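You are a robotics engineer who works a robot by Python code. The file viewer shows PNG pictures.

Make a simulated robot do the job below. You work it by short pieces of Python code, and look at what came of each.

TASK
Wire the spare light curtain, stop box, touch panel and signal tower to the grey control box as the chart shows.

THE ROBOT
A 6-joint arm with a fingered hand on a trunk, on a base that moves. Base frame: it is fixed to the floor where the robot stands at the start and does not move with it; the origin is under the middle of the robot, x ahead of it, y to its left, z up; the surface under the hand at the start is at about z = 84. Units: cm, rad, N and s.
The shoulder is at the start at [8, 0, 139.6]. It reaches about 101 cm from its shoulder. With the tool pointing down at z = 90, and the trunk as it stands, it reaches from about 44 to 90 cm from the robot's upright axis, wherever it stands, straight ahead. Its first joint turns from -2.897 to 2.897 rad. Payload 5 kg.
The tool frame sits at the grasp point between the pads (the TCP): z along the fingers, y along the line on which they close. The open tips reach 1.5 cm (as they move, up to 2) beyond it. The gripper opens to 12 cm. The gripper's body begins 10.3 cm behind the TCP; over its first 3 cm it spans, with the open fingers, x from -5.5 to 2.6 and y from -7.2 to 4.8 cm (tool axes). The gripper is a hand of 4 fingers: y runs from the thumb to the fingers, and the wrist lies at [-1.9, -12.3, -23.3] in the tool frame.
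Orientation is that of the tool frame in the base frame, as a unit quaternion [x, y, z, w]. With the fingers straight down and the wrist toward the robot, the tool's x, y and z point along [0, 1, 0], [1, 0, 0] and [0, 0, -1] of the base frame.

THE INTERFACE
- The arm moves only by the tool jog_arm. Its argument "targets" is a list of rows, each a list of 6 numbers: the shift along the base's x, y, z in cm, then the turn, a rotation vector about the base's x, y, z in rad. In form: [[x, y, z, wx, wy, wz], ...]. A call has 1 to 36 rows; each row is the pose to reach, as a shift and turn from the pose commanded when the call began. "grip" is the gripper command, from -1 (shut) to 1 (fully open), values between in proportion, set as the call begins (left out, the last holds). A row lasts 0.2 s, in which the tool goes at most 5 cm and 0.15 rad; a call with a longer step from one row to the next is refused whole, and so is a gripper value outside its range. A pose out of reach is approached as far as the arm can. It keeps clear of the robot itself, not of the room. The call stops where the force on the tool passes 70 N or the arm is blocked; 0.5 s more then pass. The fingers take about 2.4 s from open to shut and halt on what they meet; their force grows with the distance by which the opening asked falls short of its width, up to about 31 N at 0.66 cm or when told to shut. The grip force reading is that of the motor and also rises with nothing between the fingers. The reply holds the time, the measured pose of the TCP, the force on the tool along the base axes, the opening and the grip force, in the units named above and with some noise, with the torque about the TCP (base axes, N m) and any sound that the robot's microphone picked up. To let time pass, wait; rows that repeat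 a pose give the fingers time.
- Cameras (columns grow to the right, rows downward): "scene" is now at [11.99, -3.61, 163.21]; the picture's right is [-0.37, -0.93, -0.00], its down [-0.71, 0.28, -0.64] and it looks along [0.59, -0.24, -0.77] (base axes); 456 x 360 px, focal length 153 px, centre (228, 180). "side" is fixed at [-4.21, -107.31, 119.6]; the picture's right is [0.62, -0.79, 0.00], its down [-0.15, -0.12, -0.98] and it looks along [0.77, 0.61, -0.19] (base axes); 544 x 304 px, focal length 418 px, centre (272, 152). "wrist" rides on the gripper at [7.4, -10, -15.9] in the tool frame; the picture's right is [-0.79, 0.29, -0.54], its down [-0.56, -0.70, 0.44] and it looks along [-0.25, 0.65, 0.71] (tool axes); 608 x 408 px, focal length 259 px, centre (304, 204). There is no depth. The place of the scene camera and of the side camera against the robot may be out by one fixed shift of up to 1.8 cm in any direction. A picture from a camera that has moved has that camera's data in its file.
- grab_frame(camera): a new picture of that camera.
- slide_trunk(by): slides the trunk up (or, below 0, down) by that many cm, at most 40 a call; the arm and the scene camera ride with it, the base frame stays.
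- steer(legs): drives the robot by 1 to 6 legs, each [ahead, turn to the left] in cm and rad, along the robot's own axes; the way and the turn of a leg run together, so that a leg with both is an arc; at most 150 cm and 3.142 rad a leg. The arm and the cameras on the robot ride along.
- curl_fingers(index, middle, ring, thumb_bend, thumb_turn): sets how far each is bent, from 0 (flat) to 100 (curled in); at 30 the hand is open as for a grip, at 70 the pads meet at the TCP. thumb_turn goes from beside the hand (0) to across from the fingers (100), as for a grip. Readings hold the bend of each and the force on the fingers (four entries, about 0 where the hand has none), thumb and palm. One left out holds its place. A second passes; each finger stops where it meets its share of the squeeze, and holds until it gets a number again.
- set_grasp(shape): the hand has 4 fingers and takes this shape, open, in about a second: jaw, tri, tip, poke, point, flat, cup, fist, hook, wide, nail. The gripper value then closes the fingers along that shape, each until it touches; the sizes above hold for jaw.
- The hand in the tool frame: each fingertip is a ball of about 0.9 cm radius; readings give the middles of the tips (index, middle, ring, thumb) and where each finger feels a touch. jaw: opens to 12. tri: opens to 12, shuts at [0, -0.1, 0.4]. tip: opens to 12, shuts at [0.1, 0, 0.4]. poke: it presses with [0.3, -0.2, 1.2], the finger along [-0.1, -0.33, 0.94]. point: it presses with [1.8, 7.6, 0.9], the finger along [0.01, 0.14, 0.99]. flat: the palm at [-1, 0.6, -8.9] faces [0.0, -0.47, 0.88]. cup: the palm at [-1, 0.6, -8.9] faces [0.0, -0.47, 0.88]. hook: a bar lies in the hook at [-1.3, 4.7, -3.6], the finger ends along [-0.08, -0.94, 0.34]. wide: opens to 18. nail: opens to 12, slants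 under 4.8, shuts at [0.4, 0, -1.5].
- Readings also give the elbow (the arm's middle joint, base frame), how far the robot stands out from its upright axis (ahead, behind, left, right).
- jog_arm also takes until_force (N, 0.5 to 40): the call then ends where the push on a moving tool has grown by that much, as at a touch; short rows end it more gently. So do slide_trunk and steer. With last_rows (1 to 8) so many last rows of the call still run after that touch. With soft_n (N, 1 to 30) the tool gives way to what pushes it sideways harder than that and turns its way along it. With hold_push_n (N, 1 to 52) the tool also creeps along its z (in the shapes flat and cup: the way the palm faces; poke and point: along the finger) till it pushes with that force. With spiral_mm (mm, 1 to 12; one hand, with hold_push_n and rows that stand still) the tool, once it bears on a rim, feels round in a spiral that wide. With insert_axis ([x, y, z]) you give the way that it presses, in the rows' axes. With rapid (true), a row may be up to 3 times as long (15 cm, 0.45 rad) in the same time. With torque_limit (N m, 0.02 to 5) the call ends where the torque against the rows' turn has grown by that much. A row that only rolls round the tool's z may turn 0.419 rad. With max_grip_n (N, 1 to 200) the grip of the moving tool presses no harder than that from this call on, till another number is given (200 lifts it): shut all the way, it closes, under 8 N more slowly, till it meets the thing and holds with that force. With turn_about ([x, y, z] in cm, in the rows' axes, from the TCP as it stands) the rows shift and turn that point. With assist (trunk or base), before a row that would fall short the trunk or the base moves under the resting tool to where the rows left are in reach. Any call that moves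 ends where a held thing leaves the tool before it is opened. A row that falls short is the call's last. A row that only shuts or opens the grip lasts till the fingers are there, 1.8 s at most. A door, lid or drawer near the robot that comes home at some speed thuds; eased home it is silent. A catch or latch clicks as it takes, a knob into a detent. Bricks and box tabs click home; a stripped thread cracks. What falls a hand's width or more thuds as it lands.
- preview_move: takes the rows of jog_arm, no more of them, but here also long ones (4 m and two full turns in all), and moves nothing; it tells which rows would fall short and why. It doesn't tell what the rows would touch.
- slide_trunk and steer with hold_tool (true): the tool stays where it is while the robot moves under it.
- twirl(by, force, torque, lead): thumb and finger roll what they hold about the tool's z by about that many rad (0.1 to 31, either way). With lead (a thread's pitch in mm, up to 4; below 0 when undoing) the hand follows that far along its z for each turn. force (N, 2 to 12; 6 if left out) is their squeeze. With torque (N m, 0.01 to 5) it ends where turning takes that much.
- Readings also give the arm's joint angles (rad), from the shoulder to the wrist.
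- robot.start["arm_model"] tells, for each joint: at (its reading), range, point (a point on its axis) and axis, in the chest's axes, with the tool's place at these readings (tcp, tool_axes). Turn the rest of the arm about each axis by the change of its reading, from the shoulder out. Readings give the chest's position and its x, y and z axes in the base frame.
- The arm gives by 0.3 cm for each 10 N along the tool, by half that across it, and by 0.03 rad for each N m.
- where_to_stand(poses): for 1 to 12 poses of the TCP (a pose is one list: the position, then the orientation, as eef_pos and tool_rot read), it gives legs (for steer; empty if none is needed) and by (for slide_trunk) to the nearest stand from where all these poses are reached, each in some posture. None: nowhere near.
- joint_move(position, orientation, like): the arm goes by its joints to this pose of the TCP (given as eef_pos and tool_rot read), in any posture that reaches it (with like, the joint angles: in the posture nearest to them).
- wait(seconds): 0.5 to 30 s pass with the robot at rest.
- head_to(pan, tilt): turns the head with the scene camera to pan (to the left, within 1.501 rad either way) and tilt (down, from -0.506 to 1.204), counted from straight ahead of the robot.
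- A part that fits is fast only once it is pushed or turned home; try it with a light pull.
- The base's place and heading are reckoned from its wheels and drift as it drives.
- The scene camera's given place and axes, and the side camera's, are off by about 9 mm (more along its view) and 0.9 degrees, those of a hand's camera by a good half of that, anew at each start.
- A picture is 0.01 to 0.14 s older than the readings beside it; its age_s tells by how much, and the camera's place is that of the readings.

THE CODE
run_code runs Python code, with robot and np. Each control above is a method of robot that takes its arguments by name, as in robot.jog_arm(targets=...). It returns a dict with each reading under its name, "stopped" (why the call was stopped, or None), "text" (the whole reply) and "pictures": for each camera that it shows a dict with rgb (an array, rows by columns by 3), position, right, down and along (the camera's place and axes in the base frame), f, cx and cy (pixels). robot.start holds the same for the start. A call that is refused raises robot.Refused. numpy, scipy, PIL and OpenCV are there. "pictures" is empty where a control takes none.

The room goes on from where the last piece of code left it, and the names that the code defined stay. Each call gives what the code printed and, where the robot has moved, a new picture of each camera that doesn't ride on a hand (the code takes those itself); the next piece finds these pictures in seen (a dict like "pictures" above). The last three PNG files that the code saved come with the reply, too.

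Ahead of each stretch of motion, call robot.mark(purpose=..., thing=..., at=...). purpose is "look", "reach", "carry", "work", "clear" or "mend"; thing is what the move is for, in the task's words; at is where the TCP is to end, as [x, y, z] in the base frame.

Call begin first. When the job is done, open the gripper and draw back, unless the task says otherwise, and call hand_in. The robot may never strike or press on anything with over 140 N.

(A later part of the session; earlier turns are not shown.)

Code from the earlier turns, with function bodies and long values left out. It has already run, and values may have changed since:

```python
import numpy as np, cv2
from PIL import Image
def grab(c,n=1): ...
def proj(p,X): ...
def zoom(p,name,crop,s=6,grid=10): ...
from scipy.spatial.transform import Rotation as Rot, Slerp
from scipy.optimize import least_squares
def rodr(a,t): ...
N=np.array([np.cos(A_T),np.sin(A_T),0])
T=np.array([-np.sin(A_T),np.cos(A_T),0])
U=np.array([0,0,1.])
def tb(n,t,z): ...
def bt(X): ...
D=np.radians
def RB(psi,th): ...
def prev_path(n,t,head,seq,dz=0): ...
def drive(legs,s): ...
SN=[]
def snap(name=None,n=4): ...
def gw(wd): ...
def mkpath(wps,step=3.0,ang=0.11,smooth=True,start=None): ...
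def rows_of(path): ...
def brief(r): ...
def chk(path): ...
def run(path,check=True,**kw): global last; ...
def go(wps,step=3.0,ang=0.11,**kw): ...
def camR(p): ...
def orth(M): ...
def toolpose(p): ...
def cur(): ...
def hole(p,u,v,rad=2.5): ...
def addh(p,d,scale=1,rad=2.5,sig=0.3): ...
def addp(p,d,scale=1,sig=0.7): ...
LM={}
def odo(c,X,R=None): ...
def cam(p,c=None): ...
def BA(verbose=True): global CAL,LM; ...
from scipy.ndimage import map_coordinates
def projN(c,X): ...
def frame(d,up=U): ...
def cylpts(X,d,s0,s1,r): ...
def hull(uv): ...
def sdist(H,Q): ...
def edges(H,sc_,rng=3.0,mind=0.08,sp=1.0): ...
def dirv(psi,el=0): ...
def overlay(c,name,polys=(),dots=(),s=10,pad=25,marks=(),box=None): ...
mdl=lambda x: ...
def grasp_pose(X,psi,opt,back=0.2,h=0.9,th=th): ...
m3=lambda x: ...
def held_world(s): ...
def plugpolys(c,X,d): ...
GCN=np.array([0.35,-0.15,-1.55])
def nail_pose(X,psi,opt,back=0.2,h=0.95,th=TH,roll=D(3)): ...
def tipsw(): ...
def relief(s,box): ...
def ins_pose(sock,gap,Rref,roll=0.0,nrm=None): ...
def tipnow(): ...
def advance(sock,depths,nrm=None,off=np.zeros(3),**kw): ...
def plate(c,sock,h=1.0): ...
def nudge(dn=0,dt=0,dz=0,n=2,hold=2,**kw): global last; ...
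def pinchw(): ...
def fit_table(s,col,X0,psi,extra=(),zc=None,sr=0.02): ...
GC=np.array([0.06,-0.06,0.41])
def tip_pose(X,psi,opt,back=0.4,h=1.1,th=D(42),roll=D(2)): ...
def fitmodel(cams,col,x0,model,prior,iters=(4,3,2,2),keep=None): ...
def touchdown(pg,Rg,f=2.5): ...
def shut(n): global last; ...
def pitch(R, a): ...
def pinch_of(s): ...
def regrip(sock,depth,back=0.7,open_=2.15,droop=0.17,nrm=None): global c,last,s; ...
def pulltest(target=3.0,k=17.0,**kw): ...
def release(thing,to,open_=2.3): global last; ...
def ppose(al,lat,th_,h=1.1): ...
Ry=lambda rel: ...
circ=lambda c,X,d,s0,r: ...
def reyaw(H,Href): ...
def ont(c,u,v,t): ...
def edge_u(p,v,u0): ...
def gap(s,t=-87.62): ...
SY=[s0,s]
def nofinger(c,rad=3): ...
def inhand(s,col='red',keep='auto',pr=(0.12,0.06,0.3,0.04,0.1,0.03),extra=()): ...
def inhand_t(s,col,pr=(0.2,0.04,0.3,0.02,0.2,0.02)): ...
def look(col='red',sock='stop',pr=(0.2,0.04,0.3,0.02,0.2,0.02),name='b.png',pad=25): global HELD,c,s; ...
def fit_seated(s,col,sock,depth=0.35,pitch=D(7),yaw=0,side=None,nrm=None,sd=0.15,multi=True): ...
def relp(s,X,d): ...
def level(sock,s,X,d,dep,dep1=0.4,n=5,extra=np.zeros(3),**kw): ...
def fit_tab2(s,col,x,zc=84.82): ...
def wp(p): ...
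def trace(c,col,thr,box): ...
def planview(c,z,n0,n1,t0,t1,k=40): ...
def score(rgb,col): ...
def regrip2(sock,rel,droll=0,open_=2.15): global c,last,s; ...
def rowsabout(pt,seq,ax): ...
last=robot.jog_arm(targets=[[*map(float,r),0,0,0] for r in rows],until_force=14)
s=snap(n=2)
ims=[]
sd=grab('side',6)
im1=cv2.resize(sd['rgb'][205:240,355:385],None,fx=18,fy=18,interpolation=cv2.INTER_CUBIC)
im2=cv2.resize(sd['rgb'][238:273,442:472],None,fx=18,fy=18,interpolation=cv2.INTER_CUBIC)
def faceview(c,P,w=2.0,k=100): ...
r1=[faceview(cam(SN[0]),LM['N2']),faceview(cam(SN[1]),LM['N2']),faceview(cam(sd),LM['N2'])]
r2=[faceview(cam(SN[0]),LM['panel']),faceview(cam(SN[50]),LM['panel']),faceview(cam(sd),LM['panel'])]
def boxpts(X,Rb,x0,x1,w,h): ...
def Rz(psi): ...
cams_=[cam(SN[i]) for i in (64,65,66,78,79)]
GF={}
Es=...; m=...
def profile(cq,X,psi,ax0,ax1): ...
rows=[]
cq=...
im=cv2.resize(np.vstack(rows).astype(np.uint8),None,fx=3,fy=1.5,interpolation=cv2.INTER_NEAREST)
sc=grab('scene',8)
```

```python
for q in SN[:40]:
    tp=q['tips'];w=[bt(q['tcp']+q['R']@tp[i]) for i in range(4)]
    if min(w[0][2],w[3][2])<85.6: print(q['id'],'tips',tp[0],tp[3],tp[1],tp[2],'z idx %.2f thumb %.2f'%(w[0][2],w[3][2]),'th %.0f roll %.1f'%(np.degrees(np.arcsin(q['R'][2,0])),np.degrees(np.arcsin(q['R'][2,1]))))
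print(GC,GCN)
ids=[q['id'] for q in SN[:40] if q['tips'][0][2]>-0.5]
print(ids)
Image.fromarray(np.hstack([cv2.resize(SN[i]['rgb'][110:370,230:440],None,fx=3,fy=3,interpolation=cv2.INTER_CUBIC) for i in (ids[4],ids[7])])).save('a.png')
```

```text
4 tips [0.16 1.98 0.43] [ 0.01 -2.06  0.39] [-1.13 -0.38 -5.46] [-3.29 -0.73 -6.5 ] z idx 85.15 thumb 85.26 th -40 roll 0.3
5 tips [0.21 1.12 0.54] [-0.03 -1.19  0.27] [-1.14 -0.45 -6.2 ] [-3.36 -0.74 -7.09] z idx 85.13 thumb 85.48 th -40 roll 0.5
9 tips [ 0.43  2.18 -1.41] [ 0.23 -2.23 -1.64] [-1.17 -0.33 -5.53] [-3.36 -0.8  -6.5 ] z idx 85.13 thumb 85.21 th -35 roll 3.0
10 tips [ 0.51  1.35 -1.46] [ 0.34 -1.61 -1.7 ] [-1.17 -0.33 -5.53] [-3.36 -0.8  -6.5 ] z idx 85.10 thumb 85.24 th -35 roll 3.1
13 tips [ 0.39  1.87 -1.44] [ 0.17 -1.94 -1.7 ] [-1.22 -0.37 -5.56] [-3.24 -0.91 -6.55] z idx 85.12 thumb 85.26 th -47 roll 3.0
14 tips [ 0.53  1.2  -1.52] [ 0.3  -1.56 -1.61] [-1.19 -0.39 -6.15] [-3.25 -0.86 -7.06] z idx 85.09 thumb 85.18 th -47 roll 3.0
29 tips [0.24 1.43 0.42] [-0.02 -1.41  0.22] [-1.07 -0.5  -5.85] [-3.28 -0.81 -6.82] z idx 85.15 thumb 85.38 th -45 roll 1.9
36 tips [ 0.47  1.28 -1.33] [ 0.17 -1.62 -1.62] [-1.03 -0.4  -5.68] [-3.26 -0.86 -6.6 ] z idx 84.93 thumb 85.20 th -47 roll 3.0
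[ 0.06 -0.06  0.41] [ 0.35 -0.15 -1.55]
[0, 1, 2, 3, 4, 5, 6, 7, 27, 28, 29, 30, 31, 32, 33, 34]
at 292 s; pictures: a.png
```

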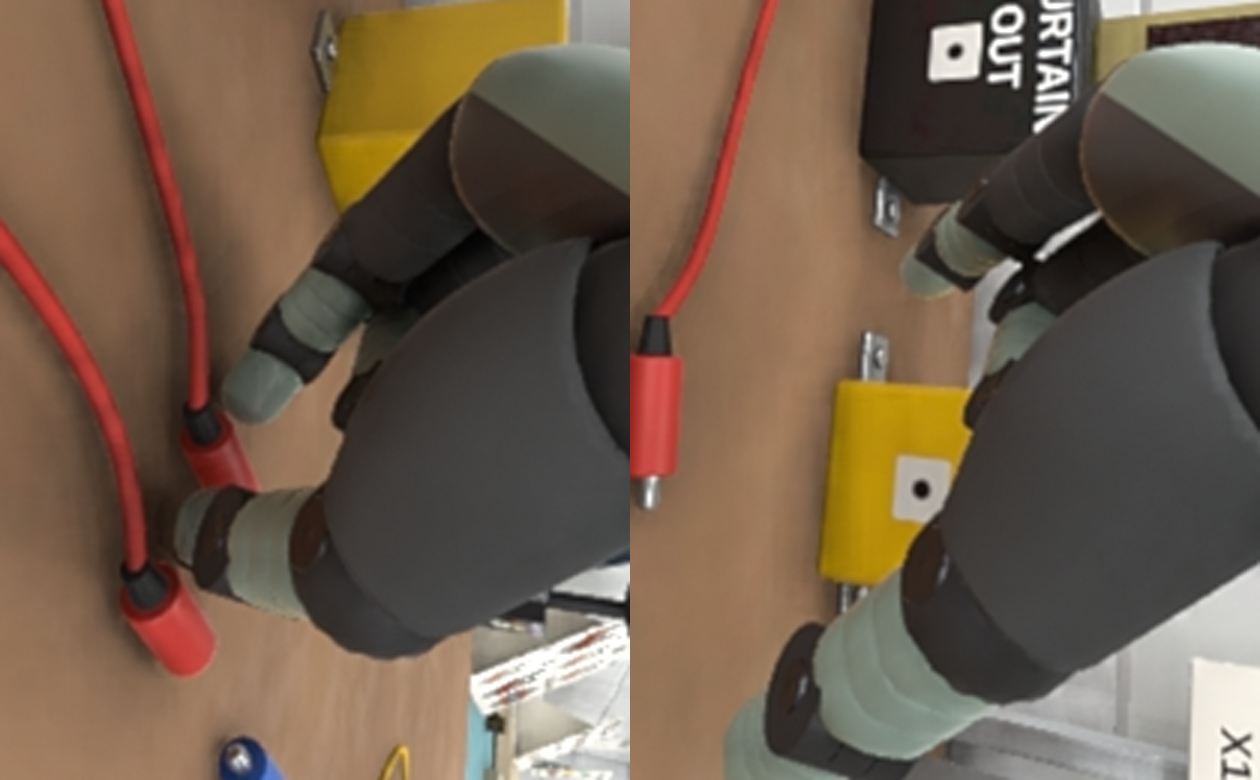

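```python
Xg=tb(56.6,16.95,84.82);psi=D(172)
pg,Rg=nail_pose(Xg+1.0*frame(dirv(psi))[1],psi,'A',back=0.2,h=1.7,th=D(16),roll=D(5))
p,R=cur()
Rm1=nail_pose(Xg,D(40),'A',th=D(24),roll=D(-8))[1];Rm2=nail_pose(Xg,D(115),'A',th=D(19),roll=D(2))[1]
def wp(p): return [(p+tb(-1.0,-0.9,2.0),R),(p+tb(-7,1,6),rodr(U,D(12))@R),(tb(71,-22,95),Rm1),(tb(62,1,94.5),Rm2),(pg+7.5*U+tb(0.5,-1.5,0),rodr(U,D(-4))@Rg),(pg+6*U,Rg)]
pth=mkpath(wp(p),step=4.0,ang=0.125)
t1=chk(pth);t2=chk(pth+[(pg+2*U,Rg),(pg,Rg),(pg-1*U+tb(0,-2,0),Rg)]);print(len(pth),t1,'|',t2)
if 'every' in t1 and 'every' in t2:
    release("blue plug in X4",p+tb(-7,1,6),open_=2.3)
    p,R=cur()
    robot.mark(purpose="reach",thing="green lead, first plug",at=list(map(float,pg)))
    go(wp(p),step=4.0,ang=0.125)
    s=snap('a.png',n=4);c=cam(s)
    zoom(s,'b.png',(255,205,365,315),9);print(last['joint angles'],last['elbow'])
```

```text
35 would fall short: row 32 (row 32: joint 5 at its end (1 is at the shoulder); short by 0.9 cm and 3.84 rad; another posture of the arm reaches the last pose; with assist the robot looks for a place from which the rows are in reach) | would fall short: row 30 (row 30: joint 5 at its end (1 is at the shoulder); short by 0.9 cm and 3.84 rad; another posture of the arm reaches the last pose; with assist the robot looks for a place from which the rows are in reach)
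at 292 s; pictures: scene, side
```

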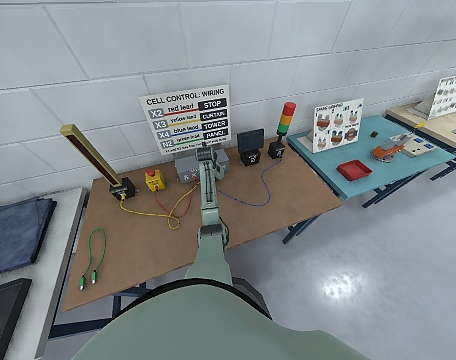

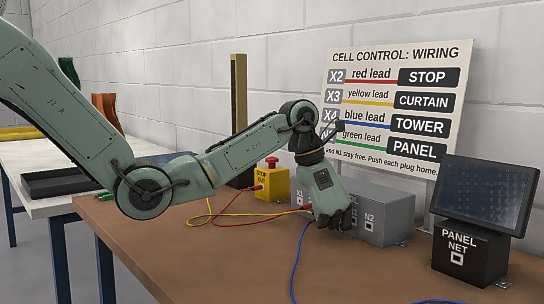

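```python
_rows_of=rows_of
def rows_of(path):
    rows=[list(r) for r in _rows_of(path)];prev=np.zeros(3)
    for r in rows:
        w=np.array(r[3:]);n_=np.linalg.norm(w)
        if n_>1e-6:
            w2=w-2*np.pi*w/n_
            if np.linalg.norm(w2-prev)<np.linalg.norm(w-prev): w=w2
        r[3:]=[float(a) for a in w];prev=w
    return rows
p,R=cur()
pth=mkpath(wp(p),step=4.0,ang=0.125)
t1=chk(pth);t2=chk(pth+[(pg+2*U,Rg),(pg,Rg),(pg-1*U+tb(0,-2,0),Rg)]);print(len(pth),t1,'|',t2)
if 'every' in t1 and 'every' in t2:
    release("blue plug in X4",p+tb(-7,1,6),open_=2.3)
    p,R=cur()
    robot.mark(purpose="reach",thing="green lead, first plug",at=list(map(float,pg)))
    go(wp(p),step=4.0,ang=0.125)
    s=snap('a.png',n=4);c=cam(s)
    zoom(s,'b.png',(255,205,365,315),9);print(last['joint angles'],last['elbow'])
```

```text
35 every row is in reach | every row is in reach
t 293.0 stopped None tcp(tab) [ 90.51 -39.32  86.31] F(tab) [ 0.59 -0.67  0.5 ] M [0.04, 0.0, 0.0] w 2.52 gf 0.0 ff [0.0, 0.1, 0.0, 0.0, 0.0, 0.0]
    mean force: [0.52, -0.53, 0.62]
    fingertips: [[0.33, 2.11, -1.47], [-1.22, -0.41, -5.71], [-3.25, -0.84, -6.58], [0.16, -2.18, -1.68]]
    joints allow a turn about the tool's z of: [0.698, -3.491]
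t 300.6 stopped None tcp(tab) [56.7  16.18 90.23] F(tab) [-0.36 -0.2   0.3 ] M [0.0, -0.01, 0.01] w 2.48 gf 0.0 ff [0.0, 0.0, 0.0, 0.0, 0.0, 0.0]
    fingertips: [[0.33, 2.11, -1.47], [-1.13, -0.37, -5.59], [-3.25, -0.84, -6.58], [0.16, -2.18, -1.68]]
    joints allow a turn about the tool's z of: [1.571, -0.524]
[-0.588, 0.389, 0.0, 1.737, 0.801, -1.843, -0.644] [36.07, -24.88, 96.47]
at 301 s; pictures: scene, side, a.png, b.png
```

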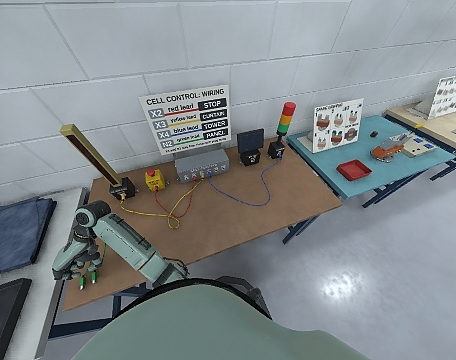

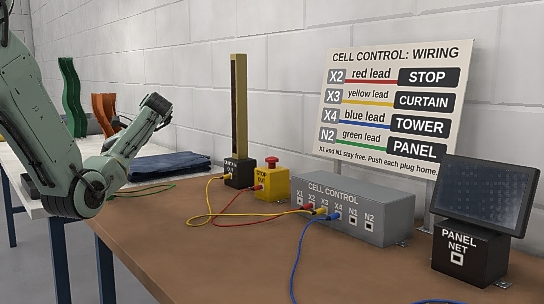

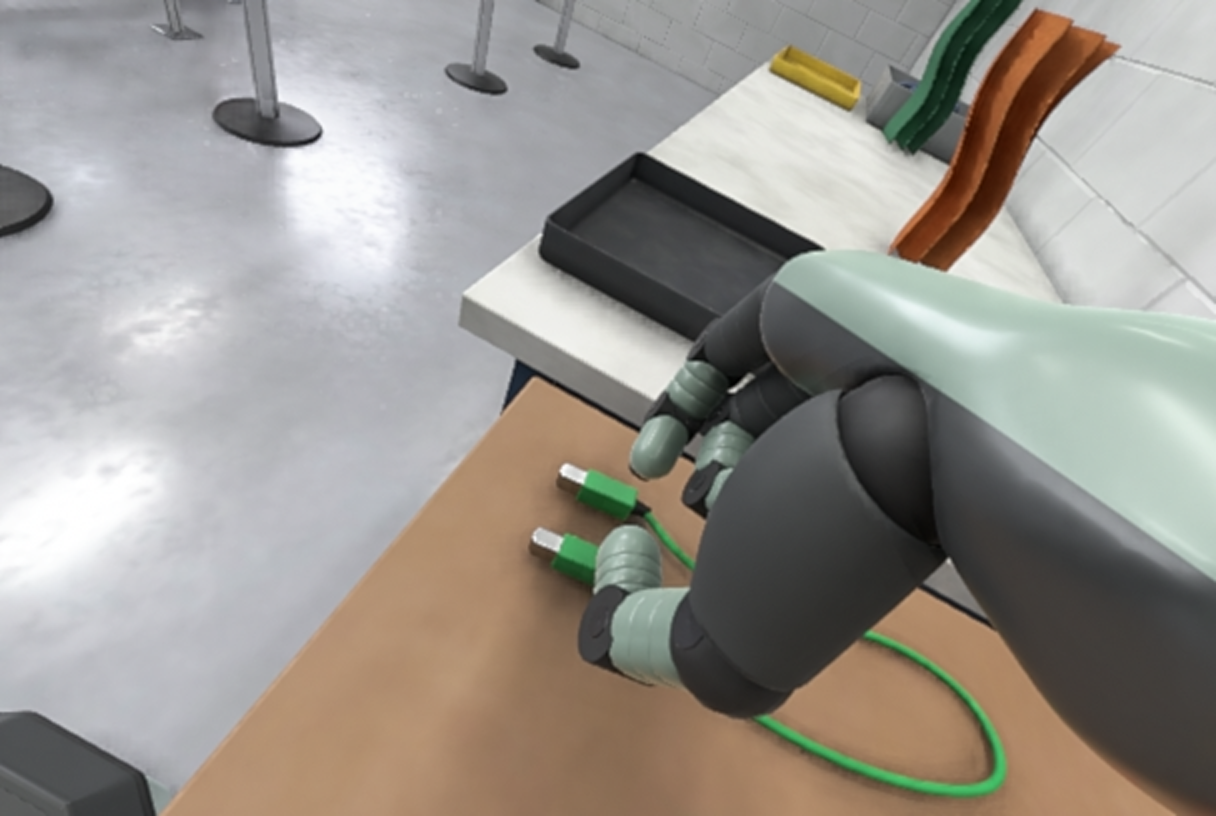

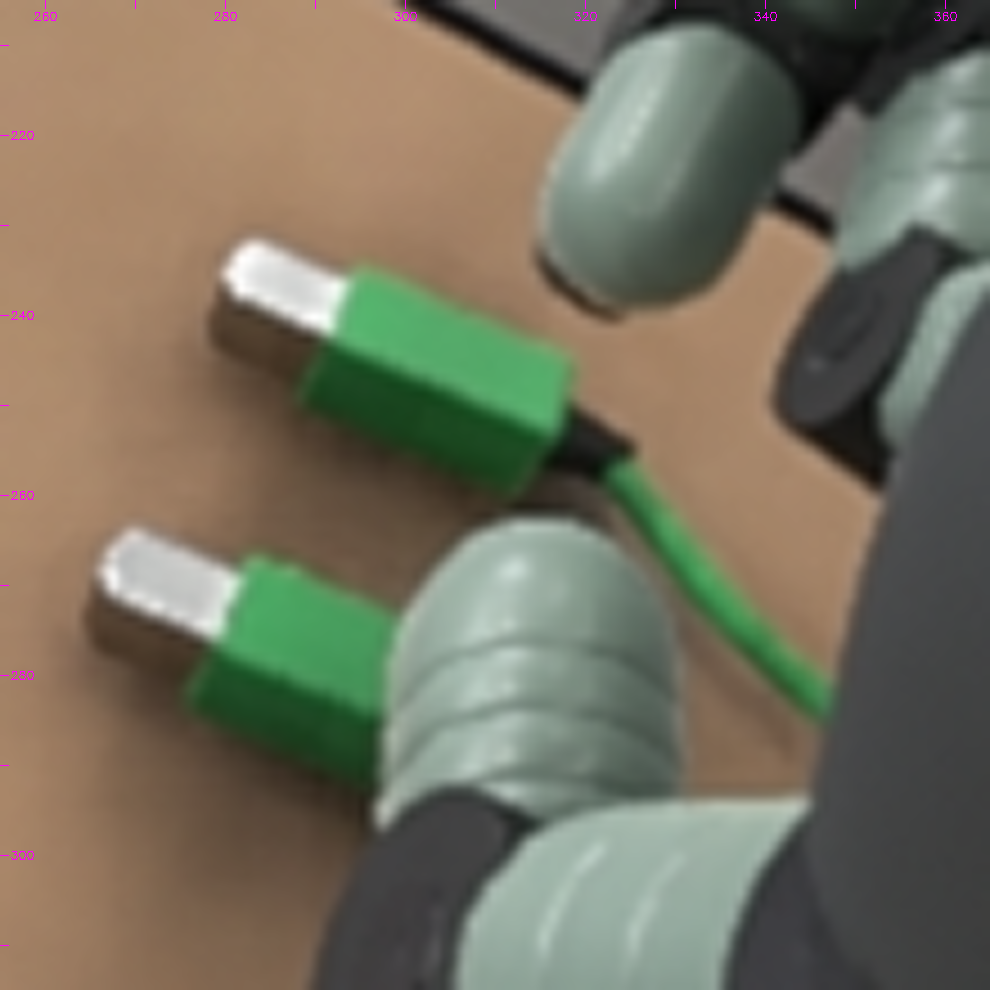

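```python
s=snap(n=10);c=cam(s)
def gbox(x): return boxpts(np.r_[x[0],x[1],84.15+x[5]/2],Rz(x[2]),-x[3]/2,x[3]/2,x[4],x[5])
def inner(c,x,rng=2.0):
    P=gbox(x);a,b=projN(c,P[[3,7]]);L=np.linalg.norm(b-a);tg=(b-a)/L;nn=np.array([-tg[1],tg[0]]);nn*=np.sign(nn[1]);G=c['rgb'][...,1].astype(float);o=np.arange(-3,3.01,0.1);out=[]
    for f in np.linspace(0.1,0.9,15):
        q=a+(b-a)*f;Lp=q+o[:,None]*nn;v=map_coordinates(G,[Lp[:,1]-.5,Lp[:,0]-.5],order=1);mid=(v[0]+v[-1])/2;j=np.argmax(v<mid);out.append(Lp[j])
    return np.array(out)
X0=tb(56.1,21.0,0);xB=np.array([X0[0],X0[1],D(172),2.55,1.1,1.35])
for it in range(3):
    E=edges(hull(projN(c,gbox(xB))),score(c['rgb'],'grn'),3);I=inner(c,xB)
    def f(y):
        P=projN(c,gbox(y));a,b=P[[3,7]];tg=(b-a)/np.linalg.norm(b-a);r_=np.r_[sdist(hull(P),E),(I-a)@np.array([-tg[1],tg[0]])]/0.5
        return np.sign(r_)*np.sqrt(np.log1p(r_**2))
    xB=least_squares(f,xB,x_scale='jac').x
print(bt(np.r_[xB[:2],0]),np.degrees(xB[2]),xB[3:])
X0=tb(56.6,16.95,0)
xA,Es,e=fitmodel([c],'grn',np.r_[X0[:2],D(172)],lambda y:gbox(np.r_[y,xB[3:]]),lambda y:np.array([(y[2]-D(172))/0.05]),keep=nofinger(c,2));xA=np.r_[xA,xB[3:]]
print(bt(np.r_[xA[:2],0]),np.degrees(xA[2]),e)
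def gpolys(c,X,Rb,w,h,nw,nh,L=2.55,NL=1.4):
    return [hull(projN(c,boxpts(X,Rb,-L/2,L/2,w,h))),hull(projN(c,boxpts(X,Rb,L/2,L/2+NL,nw,nh)))]
po=[]
for x_ in (xA,xB): po+=gpolys(c,np.r_[x_[:2],84.15+x_[5]/2],Rz(x_[2]),x_[4],x_[5],0.8,1.17,x_[3])
overlay(c,'a.png',po,[E,I,Es[0]],pad=6,s=14)
zoom(s,'b.png',(260,225,330,297),14,grid=0)
```

```text
[55.95 21.22  0.  ] 172.3896819079062 [2.73 1.15 1.32]
[56.5  17.22  0.  ] 170.94372982468053 0.17891781211826263
at 301 s; pictures: a.png, b.png
```

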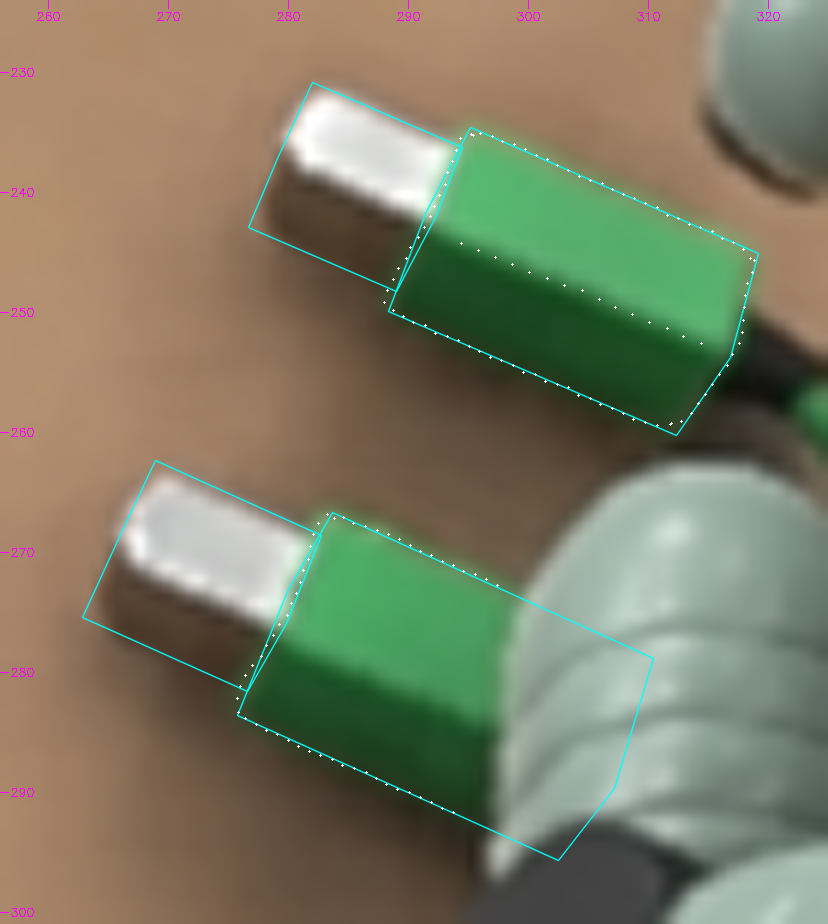

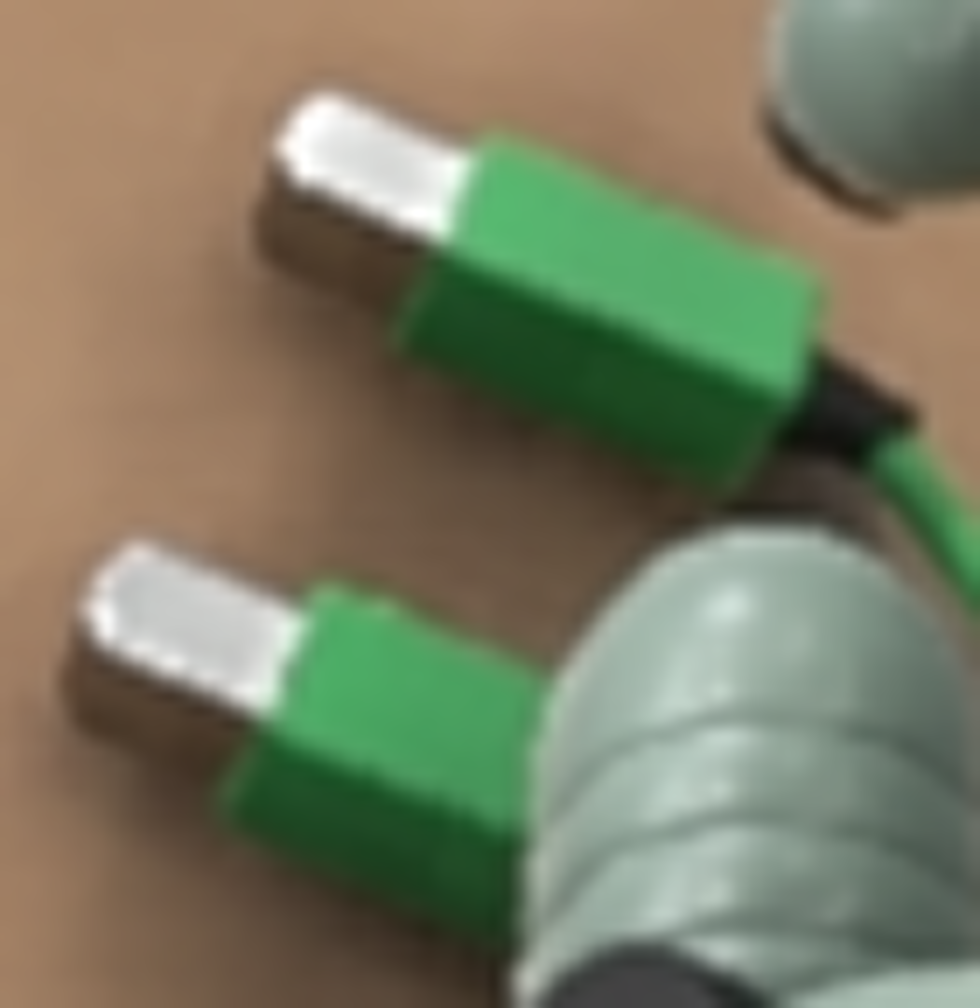

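```python
GL,GW,GH,NL,NW,NH=2.72,1.35,1.15,1.38,1.17,0.8
ZTT=84.15
psi=D(171.5);d=dirv(psi);_,a_,_=frame(d)
XA=np.r_[xA[:2],ZTT]
Rt=cur()[1];ti=np.array(last['fingertips'][0])
def idxpose(x,h,back=0.25): return XA+x*a_+h*U-back*d-Rt@ti,Rt
pts=[(-1.5,5.8),(-1.55,4.2),(-1.55,3.0),(-1.55,2.2),(-1.5,1.85),(-1.33,1.73),(-1.13,1.86),(-0.9,1.99),(-0.6,2.1),(-0.3,2.14),(0.0,2.14)]
path=[idxpose(*q) for q in pts]
robot.mark(purpose="work",thing="green lead, first plug (tip it onto its broad face to match the socket)",at=list(map(float,path[-1][0])))
run(path);print(tipsw())
s=snap(n=4);c=cam(s);zoom(s,'b.png',(255,205,365,315),9)
sc=grab('scene',4);zoom(sc,'a.png',(60,240,120,300),14,grid=0)
```

```text
t 303.2 stopped None tcp(tab) [56.74 15.34 84.2 ] F(tab) [-0.25 -1.    0.2 ] M [0.01, -0.02, -0.04] w 2.32 gf 0.0 ff [0.0, 0.0, 0.0, 0.0, 0.0, 0.0]
    fingertips: [[0.33, 2.11, -1.47], [-1.13, -0.37, -5.59], [-3.25, -0.84, -6.58], [0.19, -2.1, -1.6]]
    joints allow a turn about the tool's z of: [1.92, -0.698]
[array([56.74, 17.28, 86.09]), array([57.4 , 13.13, 85.79])]
at 303 s; pictures: scene, side, b.png, a.png
```

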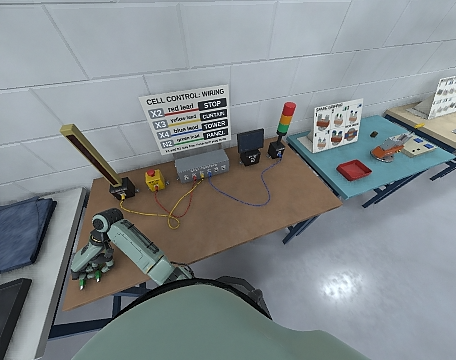

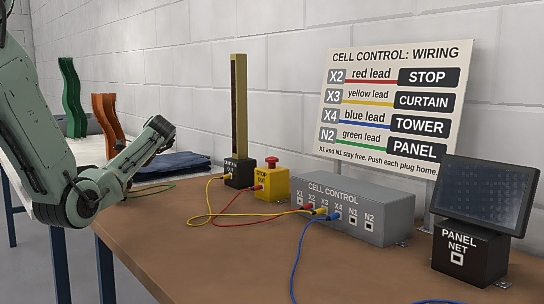

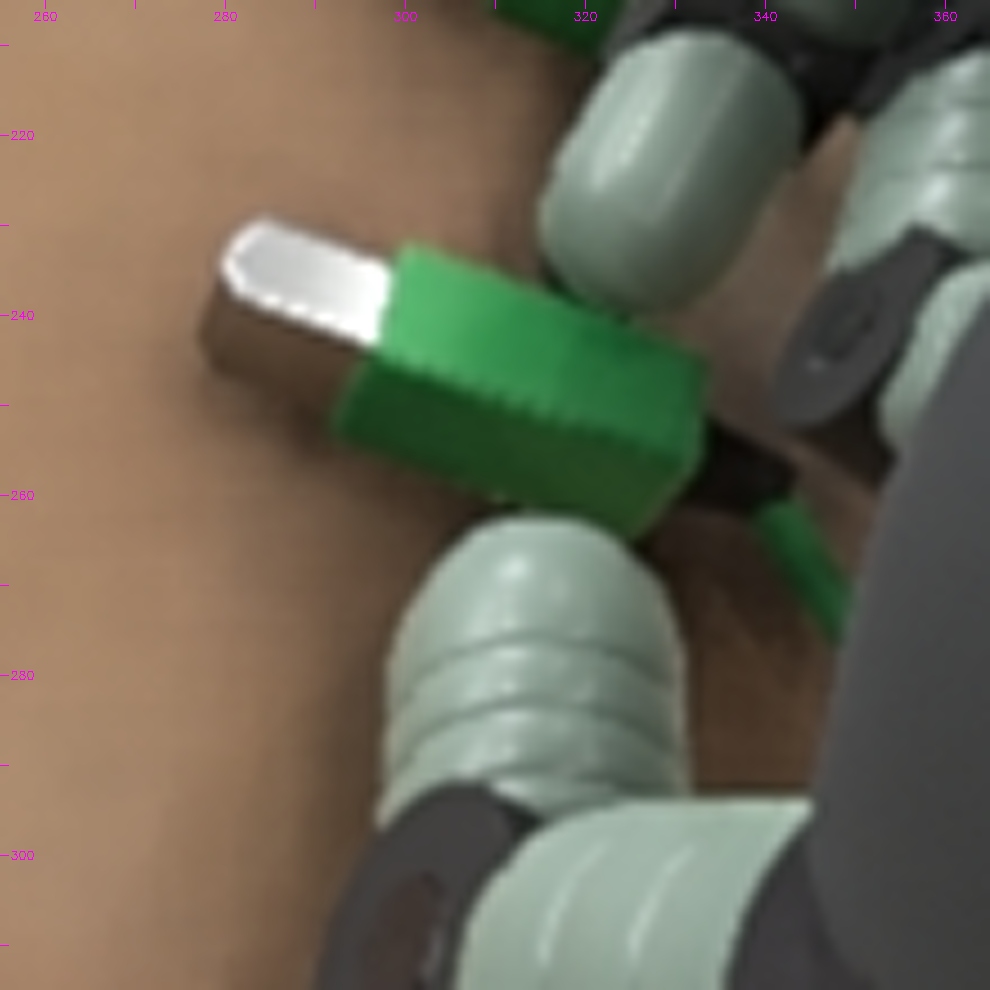

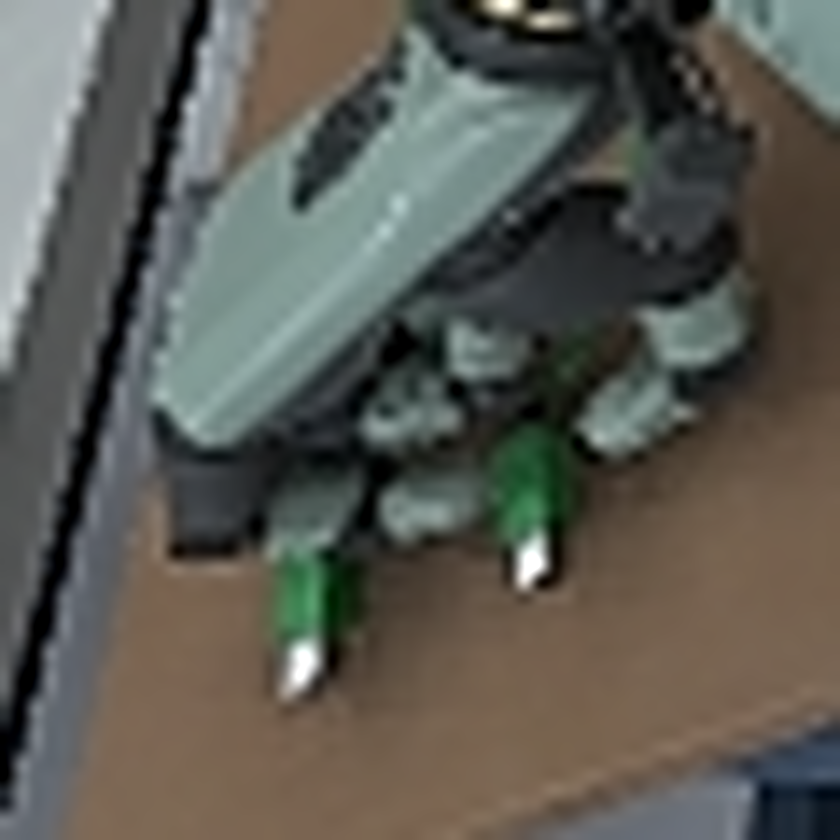

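```python
def Rbox(psi,pitch,roll):
    d=np.array([np.cos(psi)*np.cos(pitch),np.sin(psi)*np.cos(pitch),np.sin(pitch)]);d,a,b=frame(d)
    return rodr(d,roll)@np.column_stack([d,a,b])
def gbody(X,Rb): return boxpts(X,Rb,-GL/2,GL/2,GW,GH)
def gnose(X,Rb): return np.vstack([boxpts(X,Rb,GL/2,GL/2+NL-0.18,NW,NH),boxpts(X,Rb,GL/2,GL/2+NL,NW-0.36,NH-0.36)])
def gdraw(c,X,Rb,name,dots=(),marks=(),pad=20,s=12):
    P=projN(c,gbody(X,Rb));Q=projN(c,boxpts(X,Rb,GL/2,GL/2+NL-0.18,NW,NH));v=c['position']-X
    po=[hull(P),hull(projN(c,gnose(X,Rb)))]
    k=(2 if v@Rb[:,1]>0 else 0)+(1 if v@Rb[:,2]>0 else 0)
    po+=[P[[k,k+4]],Q[[k,k+4]]]
    overlay(c,name,po,dots,marks=marks,pad=pad,s=s)
def gridge(c,X,Rb,rng=3,fr=(0.08,0.92)):
    v=c['position']-X;k=(2 if v@Rb[:,1]>0 else 0)+(1 if v@Rb[:,2]>0 else 0)
    a,b=projN(c,gbody(X,Rb)[[k,k+4]]);tg=(b-a)/np.linalg.norm(b-a);nn=np.array([-tg[1],tg[0]]);nn*=np.sign(nn[1])
    G=c['rgb'][...,1].astype(float);gs=score(c['rgb'],'grn');o=np.arange(-rng-1.5,rng+1.51,0.1);out=[]
    for f in np.linspace(*fr,24):
        q=a+(b-a)*f;Lp=q+o[:,None]*nn;vv=map_coordinates(G,[Lp[:,1]-.5,Lp[:,0]-.5],order=1);gg=map_coordinates(G-c['rgb'][...,2],[Lp[:,1]-.5,Lp[:,0]-.5],order=1)/(vv+10)
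        dv=(vv[:-30]-vv[30:])*(gg[:-30]>0.22)*(gg[30:]>0.22);i=np.argmax(dv)
        if dv[i]<14: continue
        mid=(vv[i]+vv[i+30])/2;j=i+np.argmax(vv[i:i+31]<mid);out.append(Lp[j])
    return np.array(out).reshape(-1,2),k
def gscore(rgb):
    r_,g_,b_=[rgb[...,i].astype(float) for i in range(3)];return (g_-np.maximum(r_,b_))/(g_+25)
def gfit(c,x0,pose,sig,iters=(4,3,2,2),ridge=True):
    x=np.array(x0,float);sc_=gscore(c['rgb']);kp=nofinger(c,2)
    for it,rng in enumerate(iters):
        X,Rb=pose(x);E=edges(hull(projN(c,gbody(X,Rb))),sc_,rng,mind=0.15);E=E[kp(E,0)]
        I,k=gridge(c,X,Rb,rng) if ridge else (np.zeros((0,2)),0)
        sg=max(0.5,rng/3)
        def raw(y):
            P=projN(c,gbody(*pose(y)));a,b=P[[k,k+4]];tg=(b-a)/np.linalg.norm(b-a);return np.r_[sdist(hull(P),E),(I-a)@np.array([-tg[1],tg[0]])]
        f=lambda y:(lambda r_:np.r_[np.sign(r_)*np.sqrt(np.log1p(r_**2)),2*(y-x0)/sig])(raw(y)/sg)
        x=least_squares(f,x,x_scale='jac',max_nfev=40).x
    return x,[E,I],np.median(np.abs(raw(x))),int(np.sum(np.abs(raw(x))<0.45))
def tabpose(x):
    Rb=Rbox(x[2],0,x[3]);h=abs(Rb[2,1])*GW/2+abs(Rb[2,2])*GH/2
    return np.r_[x[0],x[1],ZTT+h+x[4]],Rb
best=None
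for r0 in (90,65,40,0):
    X0=XA+1.35*a_;xx,Es,e,n_=gfit(c,np.array([X0[0],X0[1],psi,D(r0),0]),tabpose,np.array([1,1,0.2,0.6,0.05]))
    print(r0,bt(np.r_[xx[:2],0]),np.degrees(xx[2:4]),xx[4],'%.2f'%e,n_)
    if best is None or n_>best[0]: best=(n_,xx,Es)
_,xg,Es=best;gdraw(c,*tabpose(xg),'a.png',Es);print((tabpose(xg)[0]-XA)@a_)
```

```text
90 [56.57 15.91  0.  ] [176.59  88.61] 0.008124958165236585 0.42 59
65 [56.57 15.91  0.  ] [176.81  88.35] 0.0080148629430647 0.40 65
40 [56.58 15.97  0.  ] [176.29   6.45] 0.005245170975350665 0.35 65
0 [56.58 15.98  0.  ] [176.4   6.1] 0.005218962147874242 0.36 66
1.242333195210682
at 303 s; pictures: a.png
```

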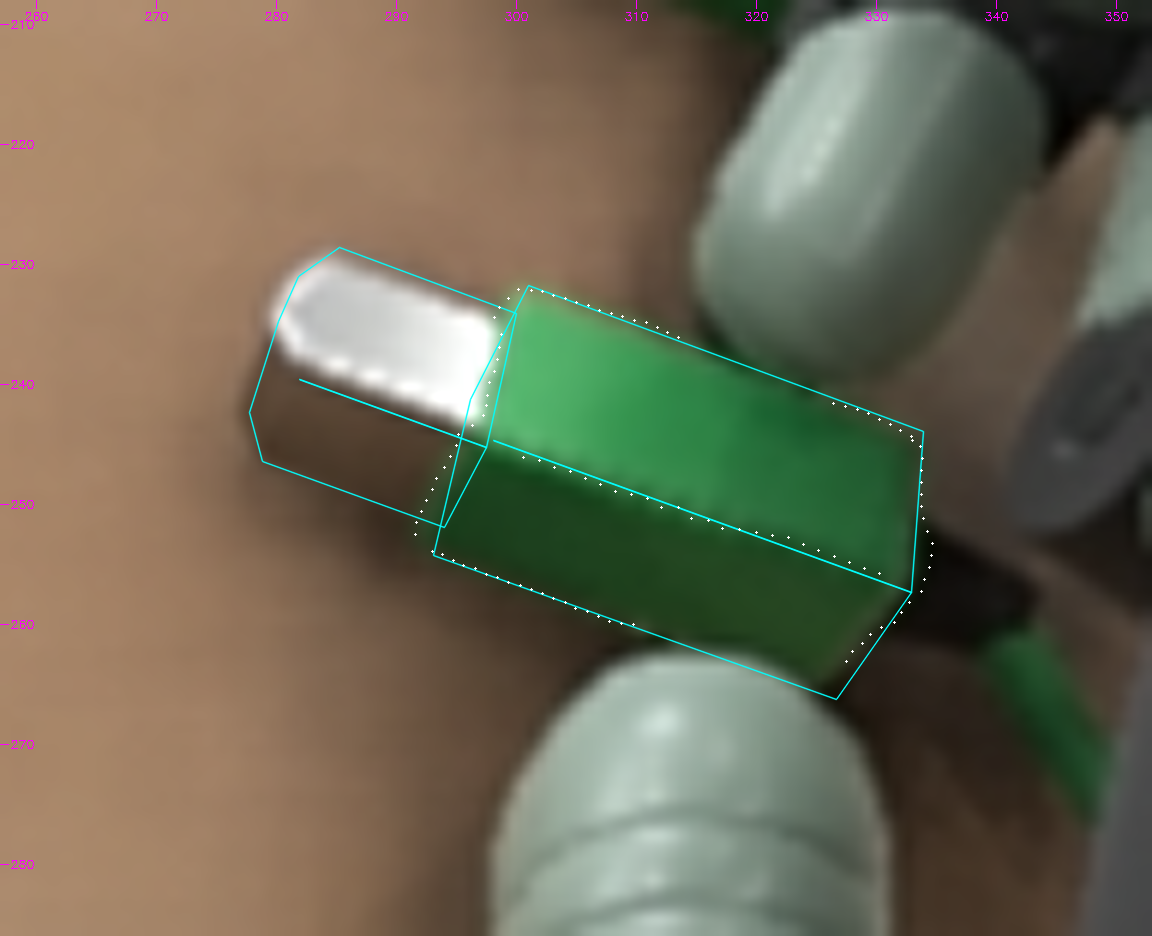

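```python
X0=XA+1.35*a_;xg,Es,e,n_=gfit(c,np.array([X0[0],X0[1],D(176),D(90),0]),tabpose,np.array([1,1,0.2,0.02,0.05]))
psi=xg[2];d=dirv(psi);_,a_,_=frame(d);PV=np.r_[xg[:2],ZTT]+GH/2*a_;print(bt(PV),np.degrees(psi))
R0_=cur()[1];Rt=nail_pose(PV,D(175),'A',th=D(16),roll=D(13))[1];ti=np.array(last['fingertips'][0])
sl=Slerp([0,1],Rot.from_matrix([R0_,Rt]))
def idxpose(x,h,f=1.0,back=0.1):
    R=sl(f).as_matrix();return PV+x*a_+h*U-back*d-R@ti,R
path=[idxpose(-1.95,2.5,0.2),idxpose(-1.5,2.9,0.5),idxpose(-0.8,2.95,0.8),idxpose(-0.3,2.8),idxpose(-0.25,2.55)]+[idxpose(-0.25,h) for h in (2.42,2.3,2.2,2.1,2.0,1.9)]
robot.mark(purpose="work",thing="green lead, first plug (roll it onto its broad face to match the socket)",at=list(map(float,idxpose(1.4,2.2)[0])))
run(path,until_force=2.5);w=tipsw();print(w,'x rel pivot %.2f h %.2f'%((tb(*w[0])-PV)@a_,w[0][2]-ZTT))
s=snap(n=3);c=cam(s);zoom(s,'b.png',(255,205,365,315),9)
```

```text
[56.68 15.35 84.15] 176.21480206969846
t 305.8 stopped stopped in row 10: the force on the tool changed by as much as was asked; the commanded pose now lies on the row's line, as far along as the tool got tcp(tab) [57.03 13.9  84.45] F(tab) [0.31 0.39 3.4 ] M [0.04, -0.01, -0.05] w 2.23 gf 0.0 ff [2.8, 0.1, 0.1, 0.0, 0.0, 0.0]
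    fingertips: [[0.42, 2.07, -1.43], [-1.13, -0.37, -5.59], [-3.25, -0.84, -6.58], [0.19, -2.1, -1.6]]
    touch: [[-0.17, 1.58, -0.7], -, -, -]
    joints allow a turn about the tool's z of: [2.094, -0.524]
    stopped in row 10: the force on the tool changed by as much as was asked; the commanded pose now lies on the row's line, as far along as the tool got
[array([56.72, 15.44, 86.47]), array([57.69, 11.47, 85.63])] x rel pivot -0.08 h 2.32
at 306 s; pictures: scene, side, b.png
```

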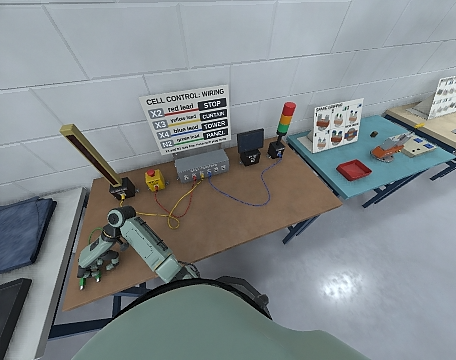

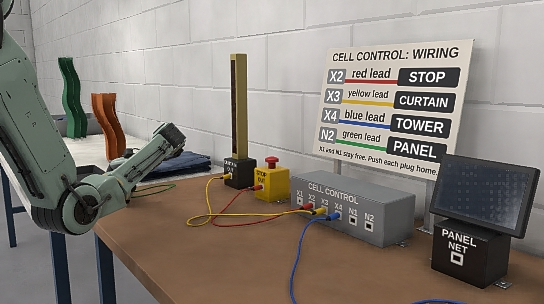

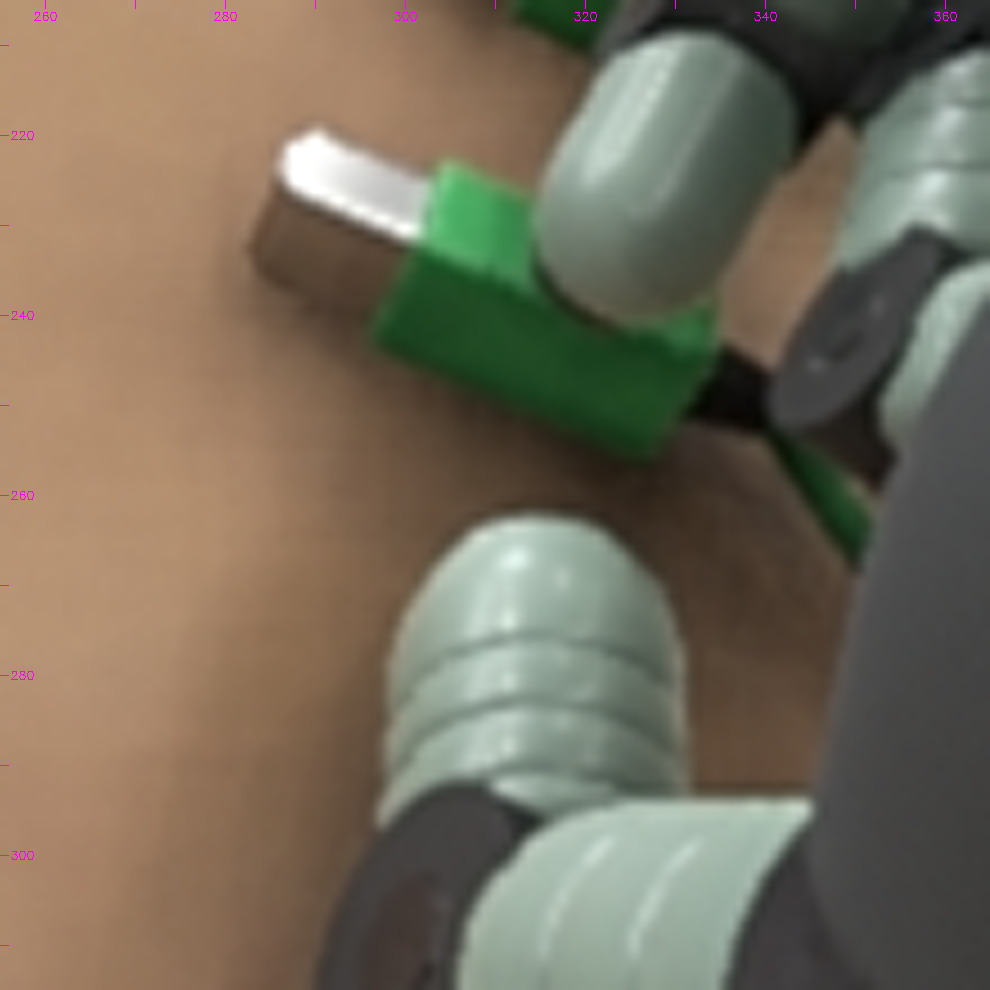

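```python
xg2,Es,e,n_=gfit(c,np.r_[xg[:3],D(90),0],tabpose,np.array([1,1,0.2,0.1,0.1]))
X,Rb=tabpose(xg2);print(bt(X),np.degrees(xg2[2:4]),xg2[4],e,n_)
tc=s['tcp']+s['R']@np.array(last['touch'][0]);print('touch lateral from centre %.2f h %.2f axial %.2f'%((tc-X)@a_,tc[2]-ZTT,(tc-X)@d))
gdraw(c,X,Rb,'a.png',Es,marks=[proj(c,tc)])
```

```text
[56.53 15.62 84.83] [176.6   90.56] 0.0029714133880936067 0.3681519569940527 69
touch lateral from centre 0.50 h 1.37 axial -0.51
at 306 s; pictures: a.png
```

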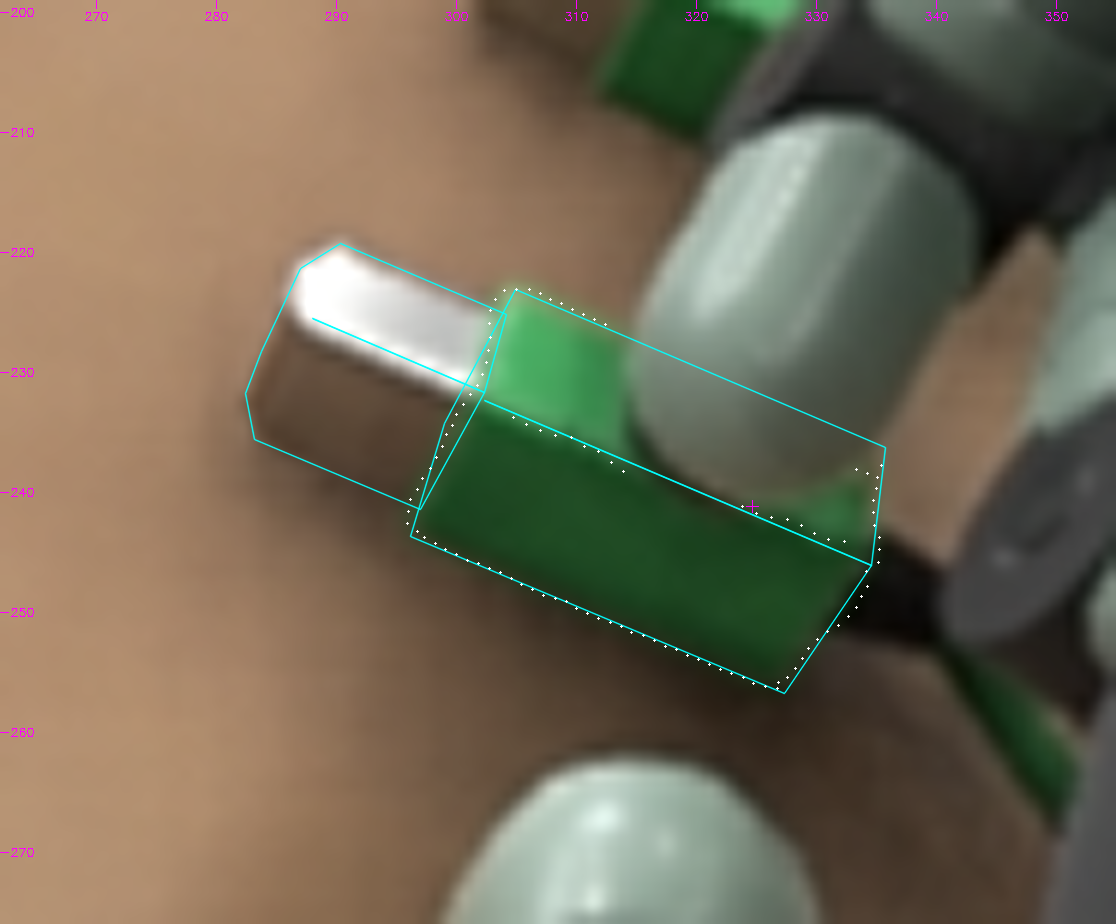

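```python
seq=[(0.15,-0.02),(0.35,-0.07),(0.55,-0.13),(0.8,-0.17),(1.05,-0.18),(1.3,-0.18),(1.55,-0.2),(1.8,-0.25)]
last=robot.jog_arm(targets=[[*map(float,x_*a_+h*U),0,0,0] for x_,h in seq]);brief(last)
s=snap(n=3);c=cam(s);zoom(s,'b.png',(255,195,365,305),9)
```

```text
t 307.6 stopped None tcp(tab) [57.33 12.09 84.33] F(tab) [-0.11  0.8   0.8 ] M [0.05, 0.03, -0.04] w 2.32 gf 0.1 ff [0.0, 0.1, 0.0, 0.0, 0.0, 0.1]
    fingertips: [[0.41, 2.2, -1.38], [-1.13, -0.37, -5.59], [-3.25, -0.84, -6.58], [0.28, -2.18, -1.63]]
    joints allow a turn about the tool's z of: [2.094, -0.524]
at 308 s; pictures: scene, side, b.png
```

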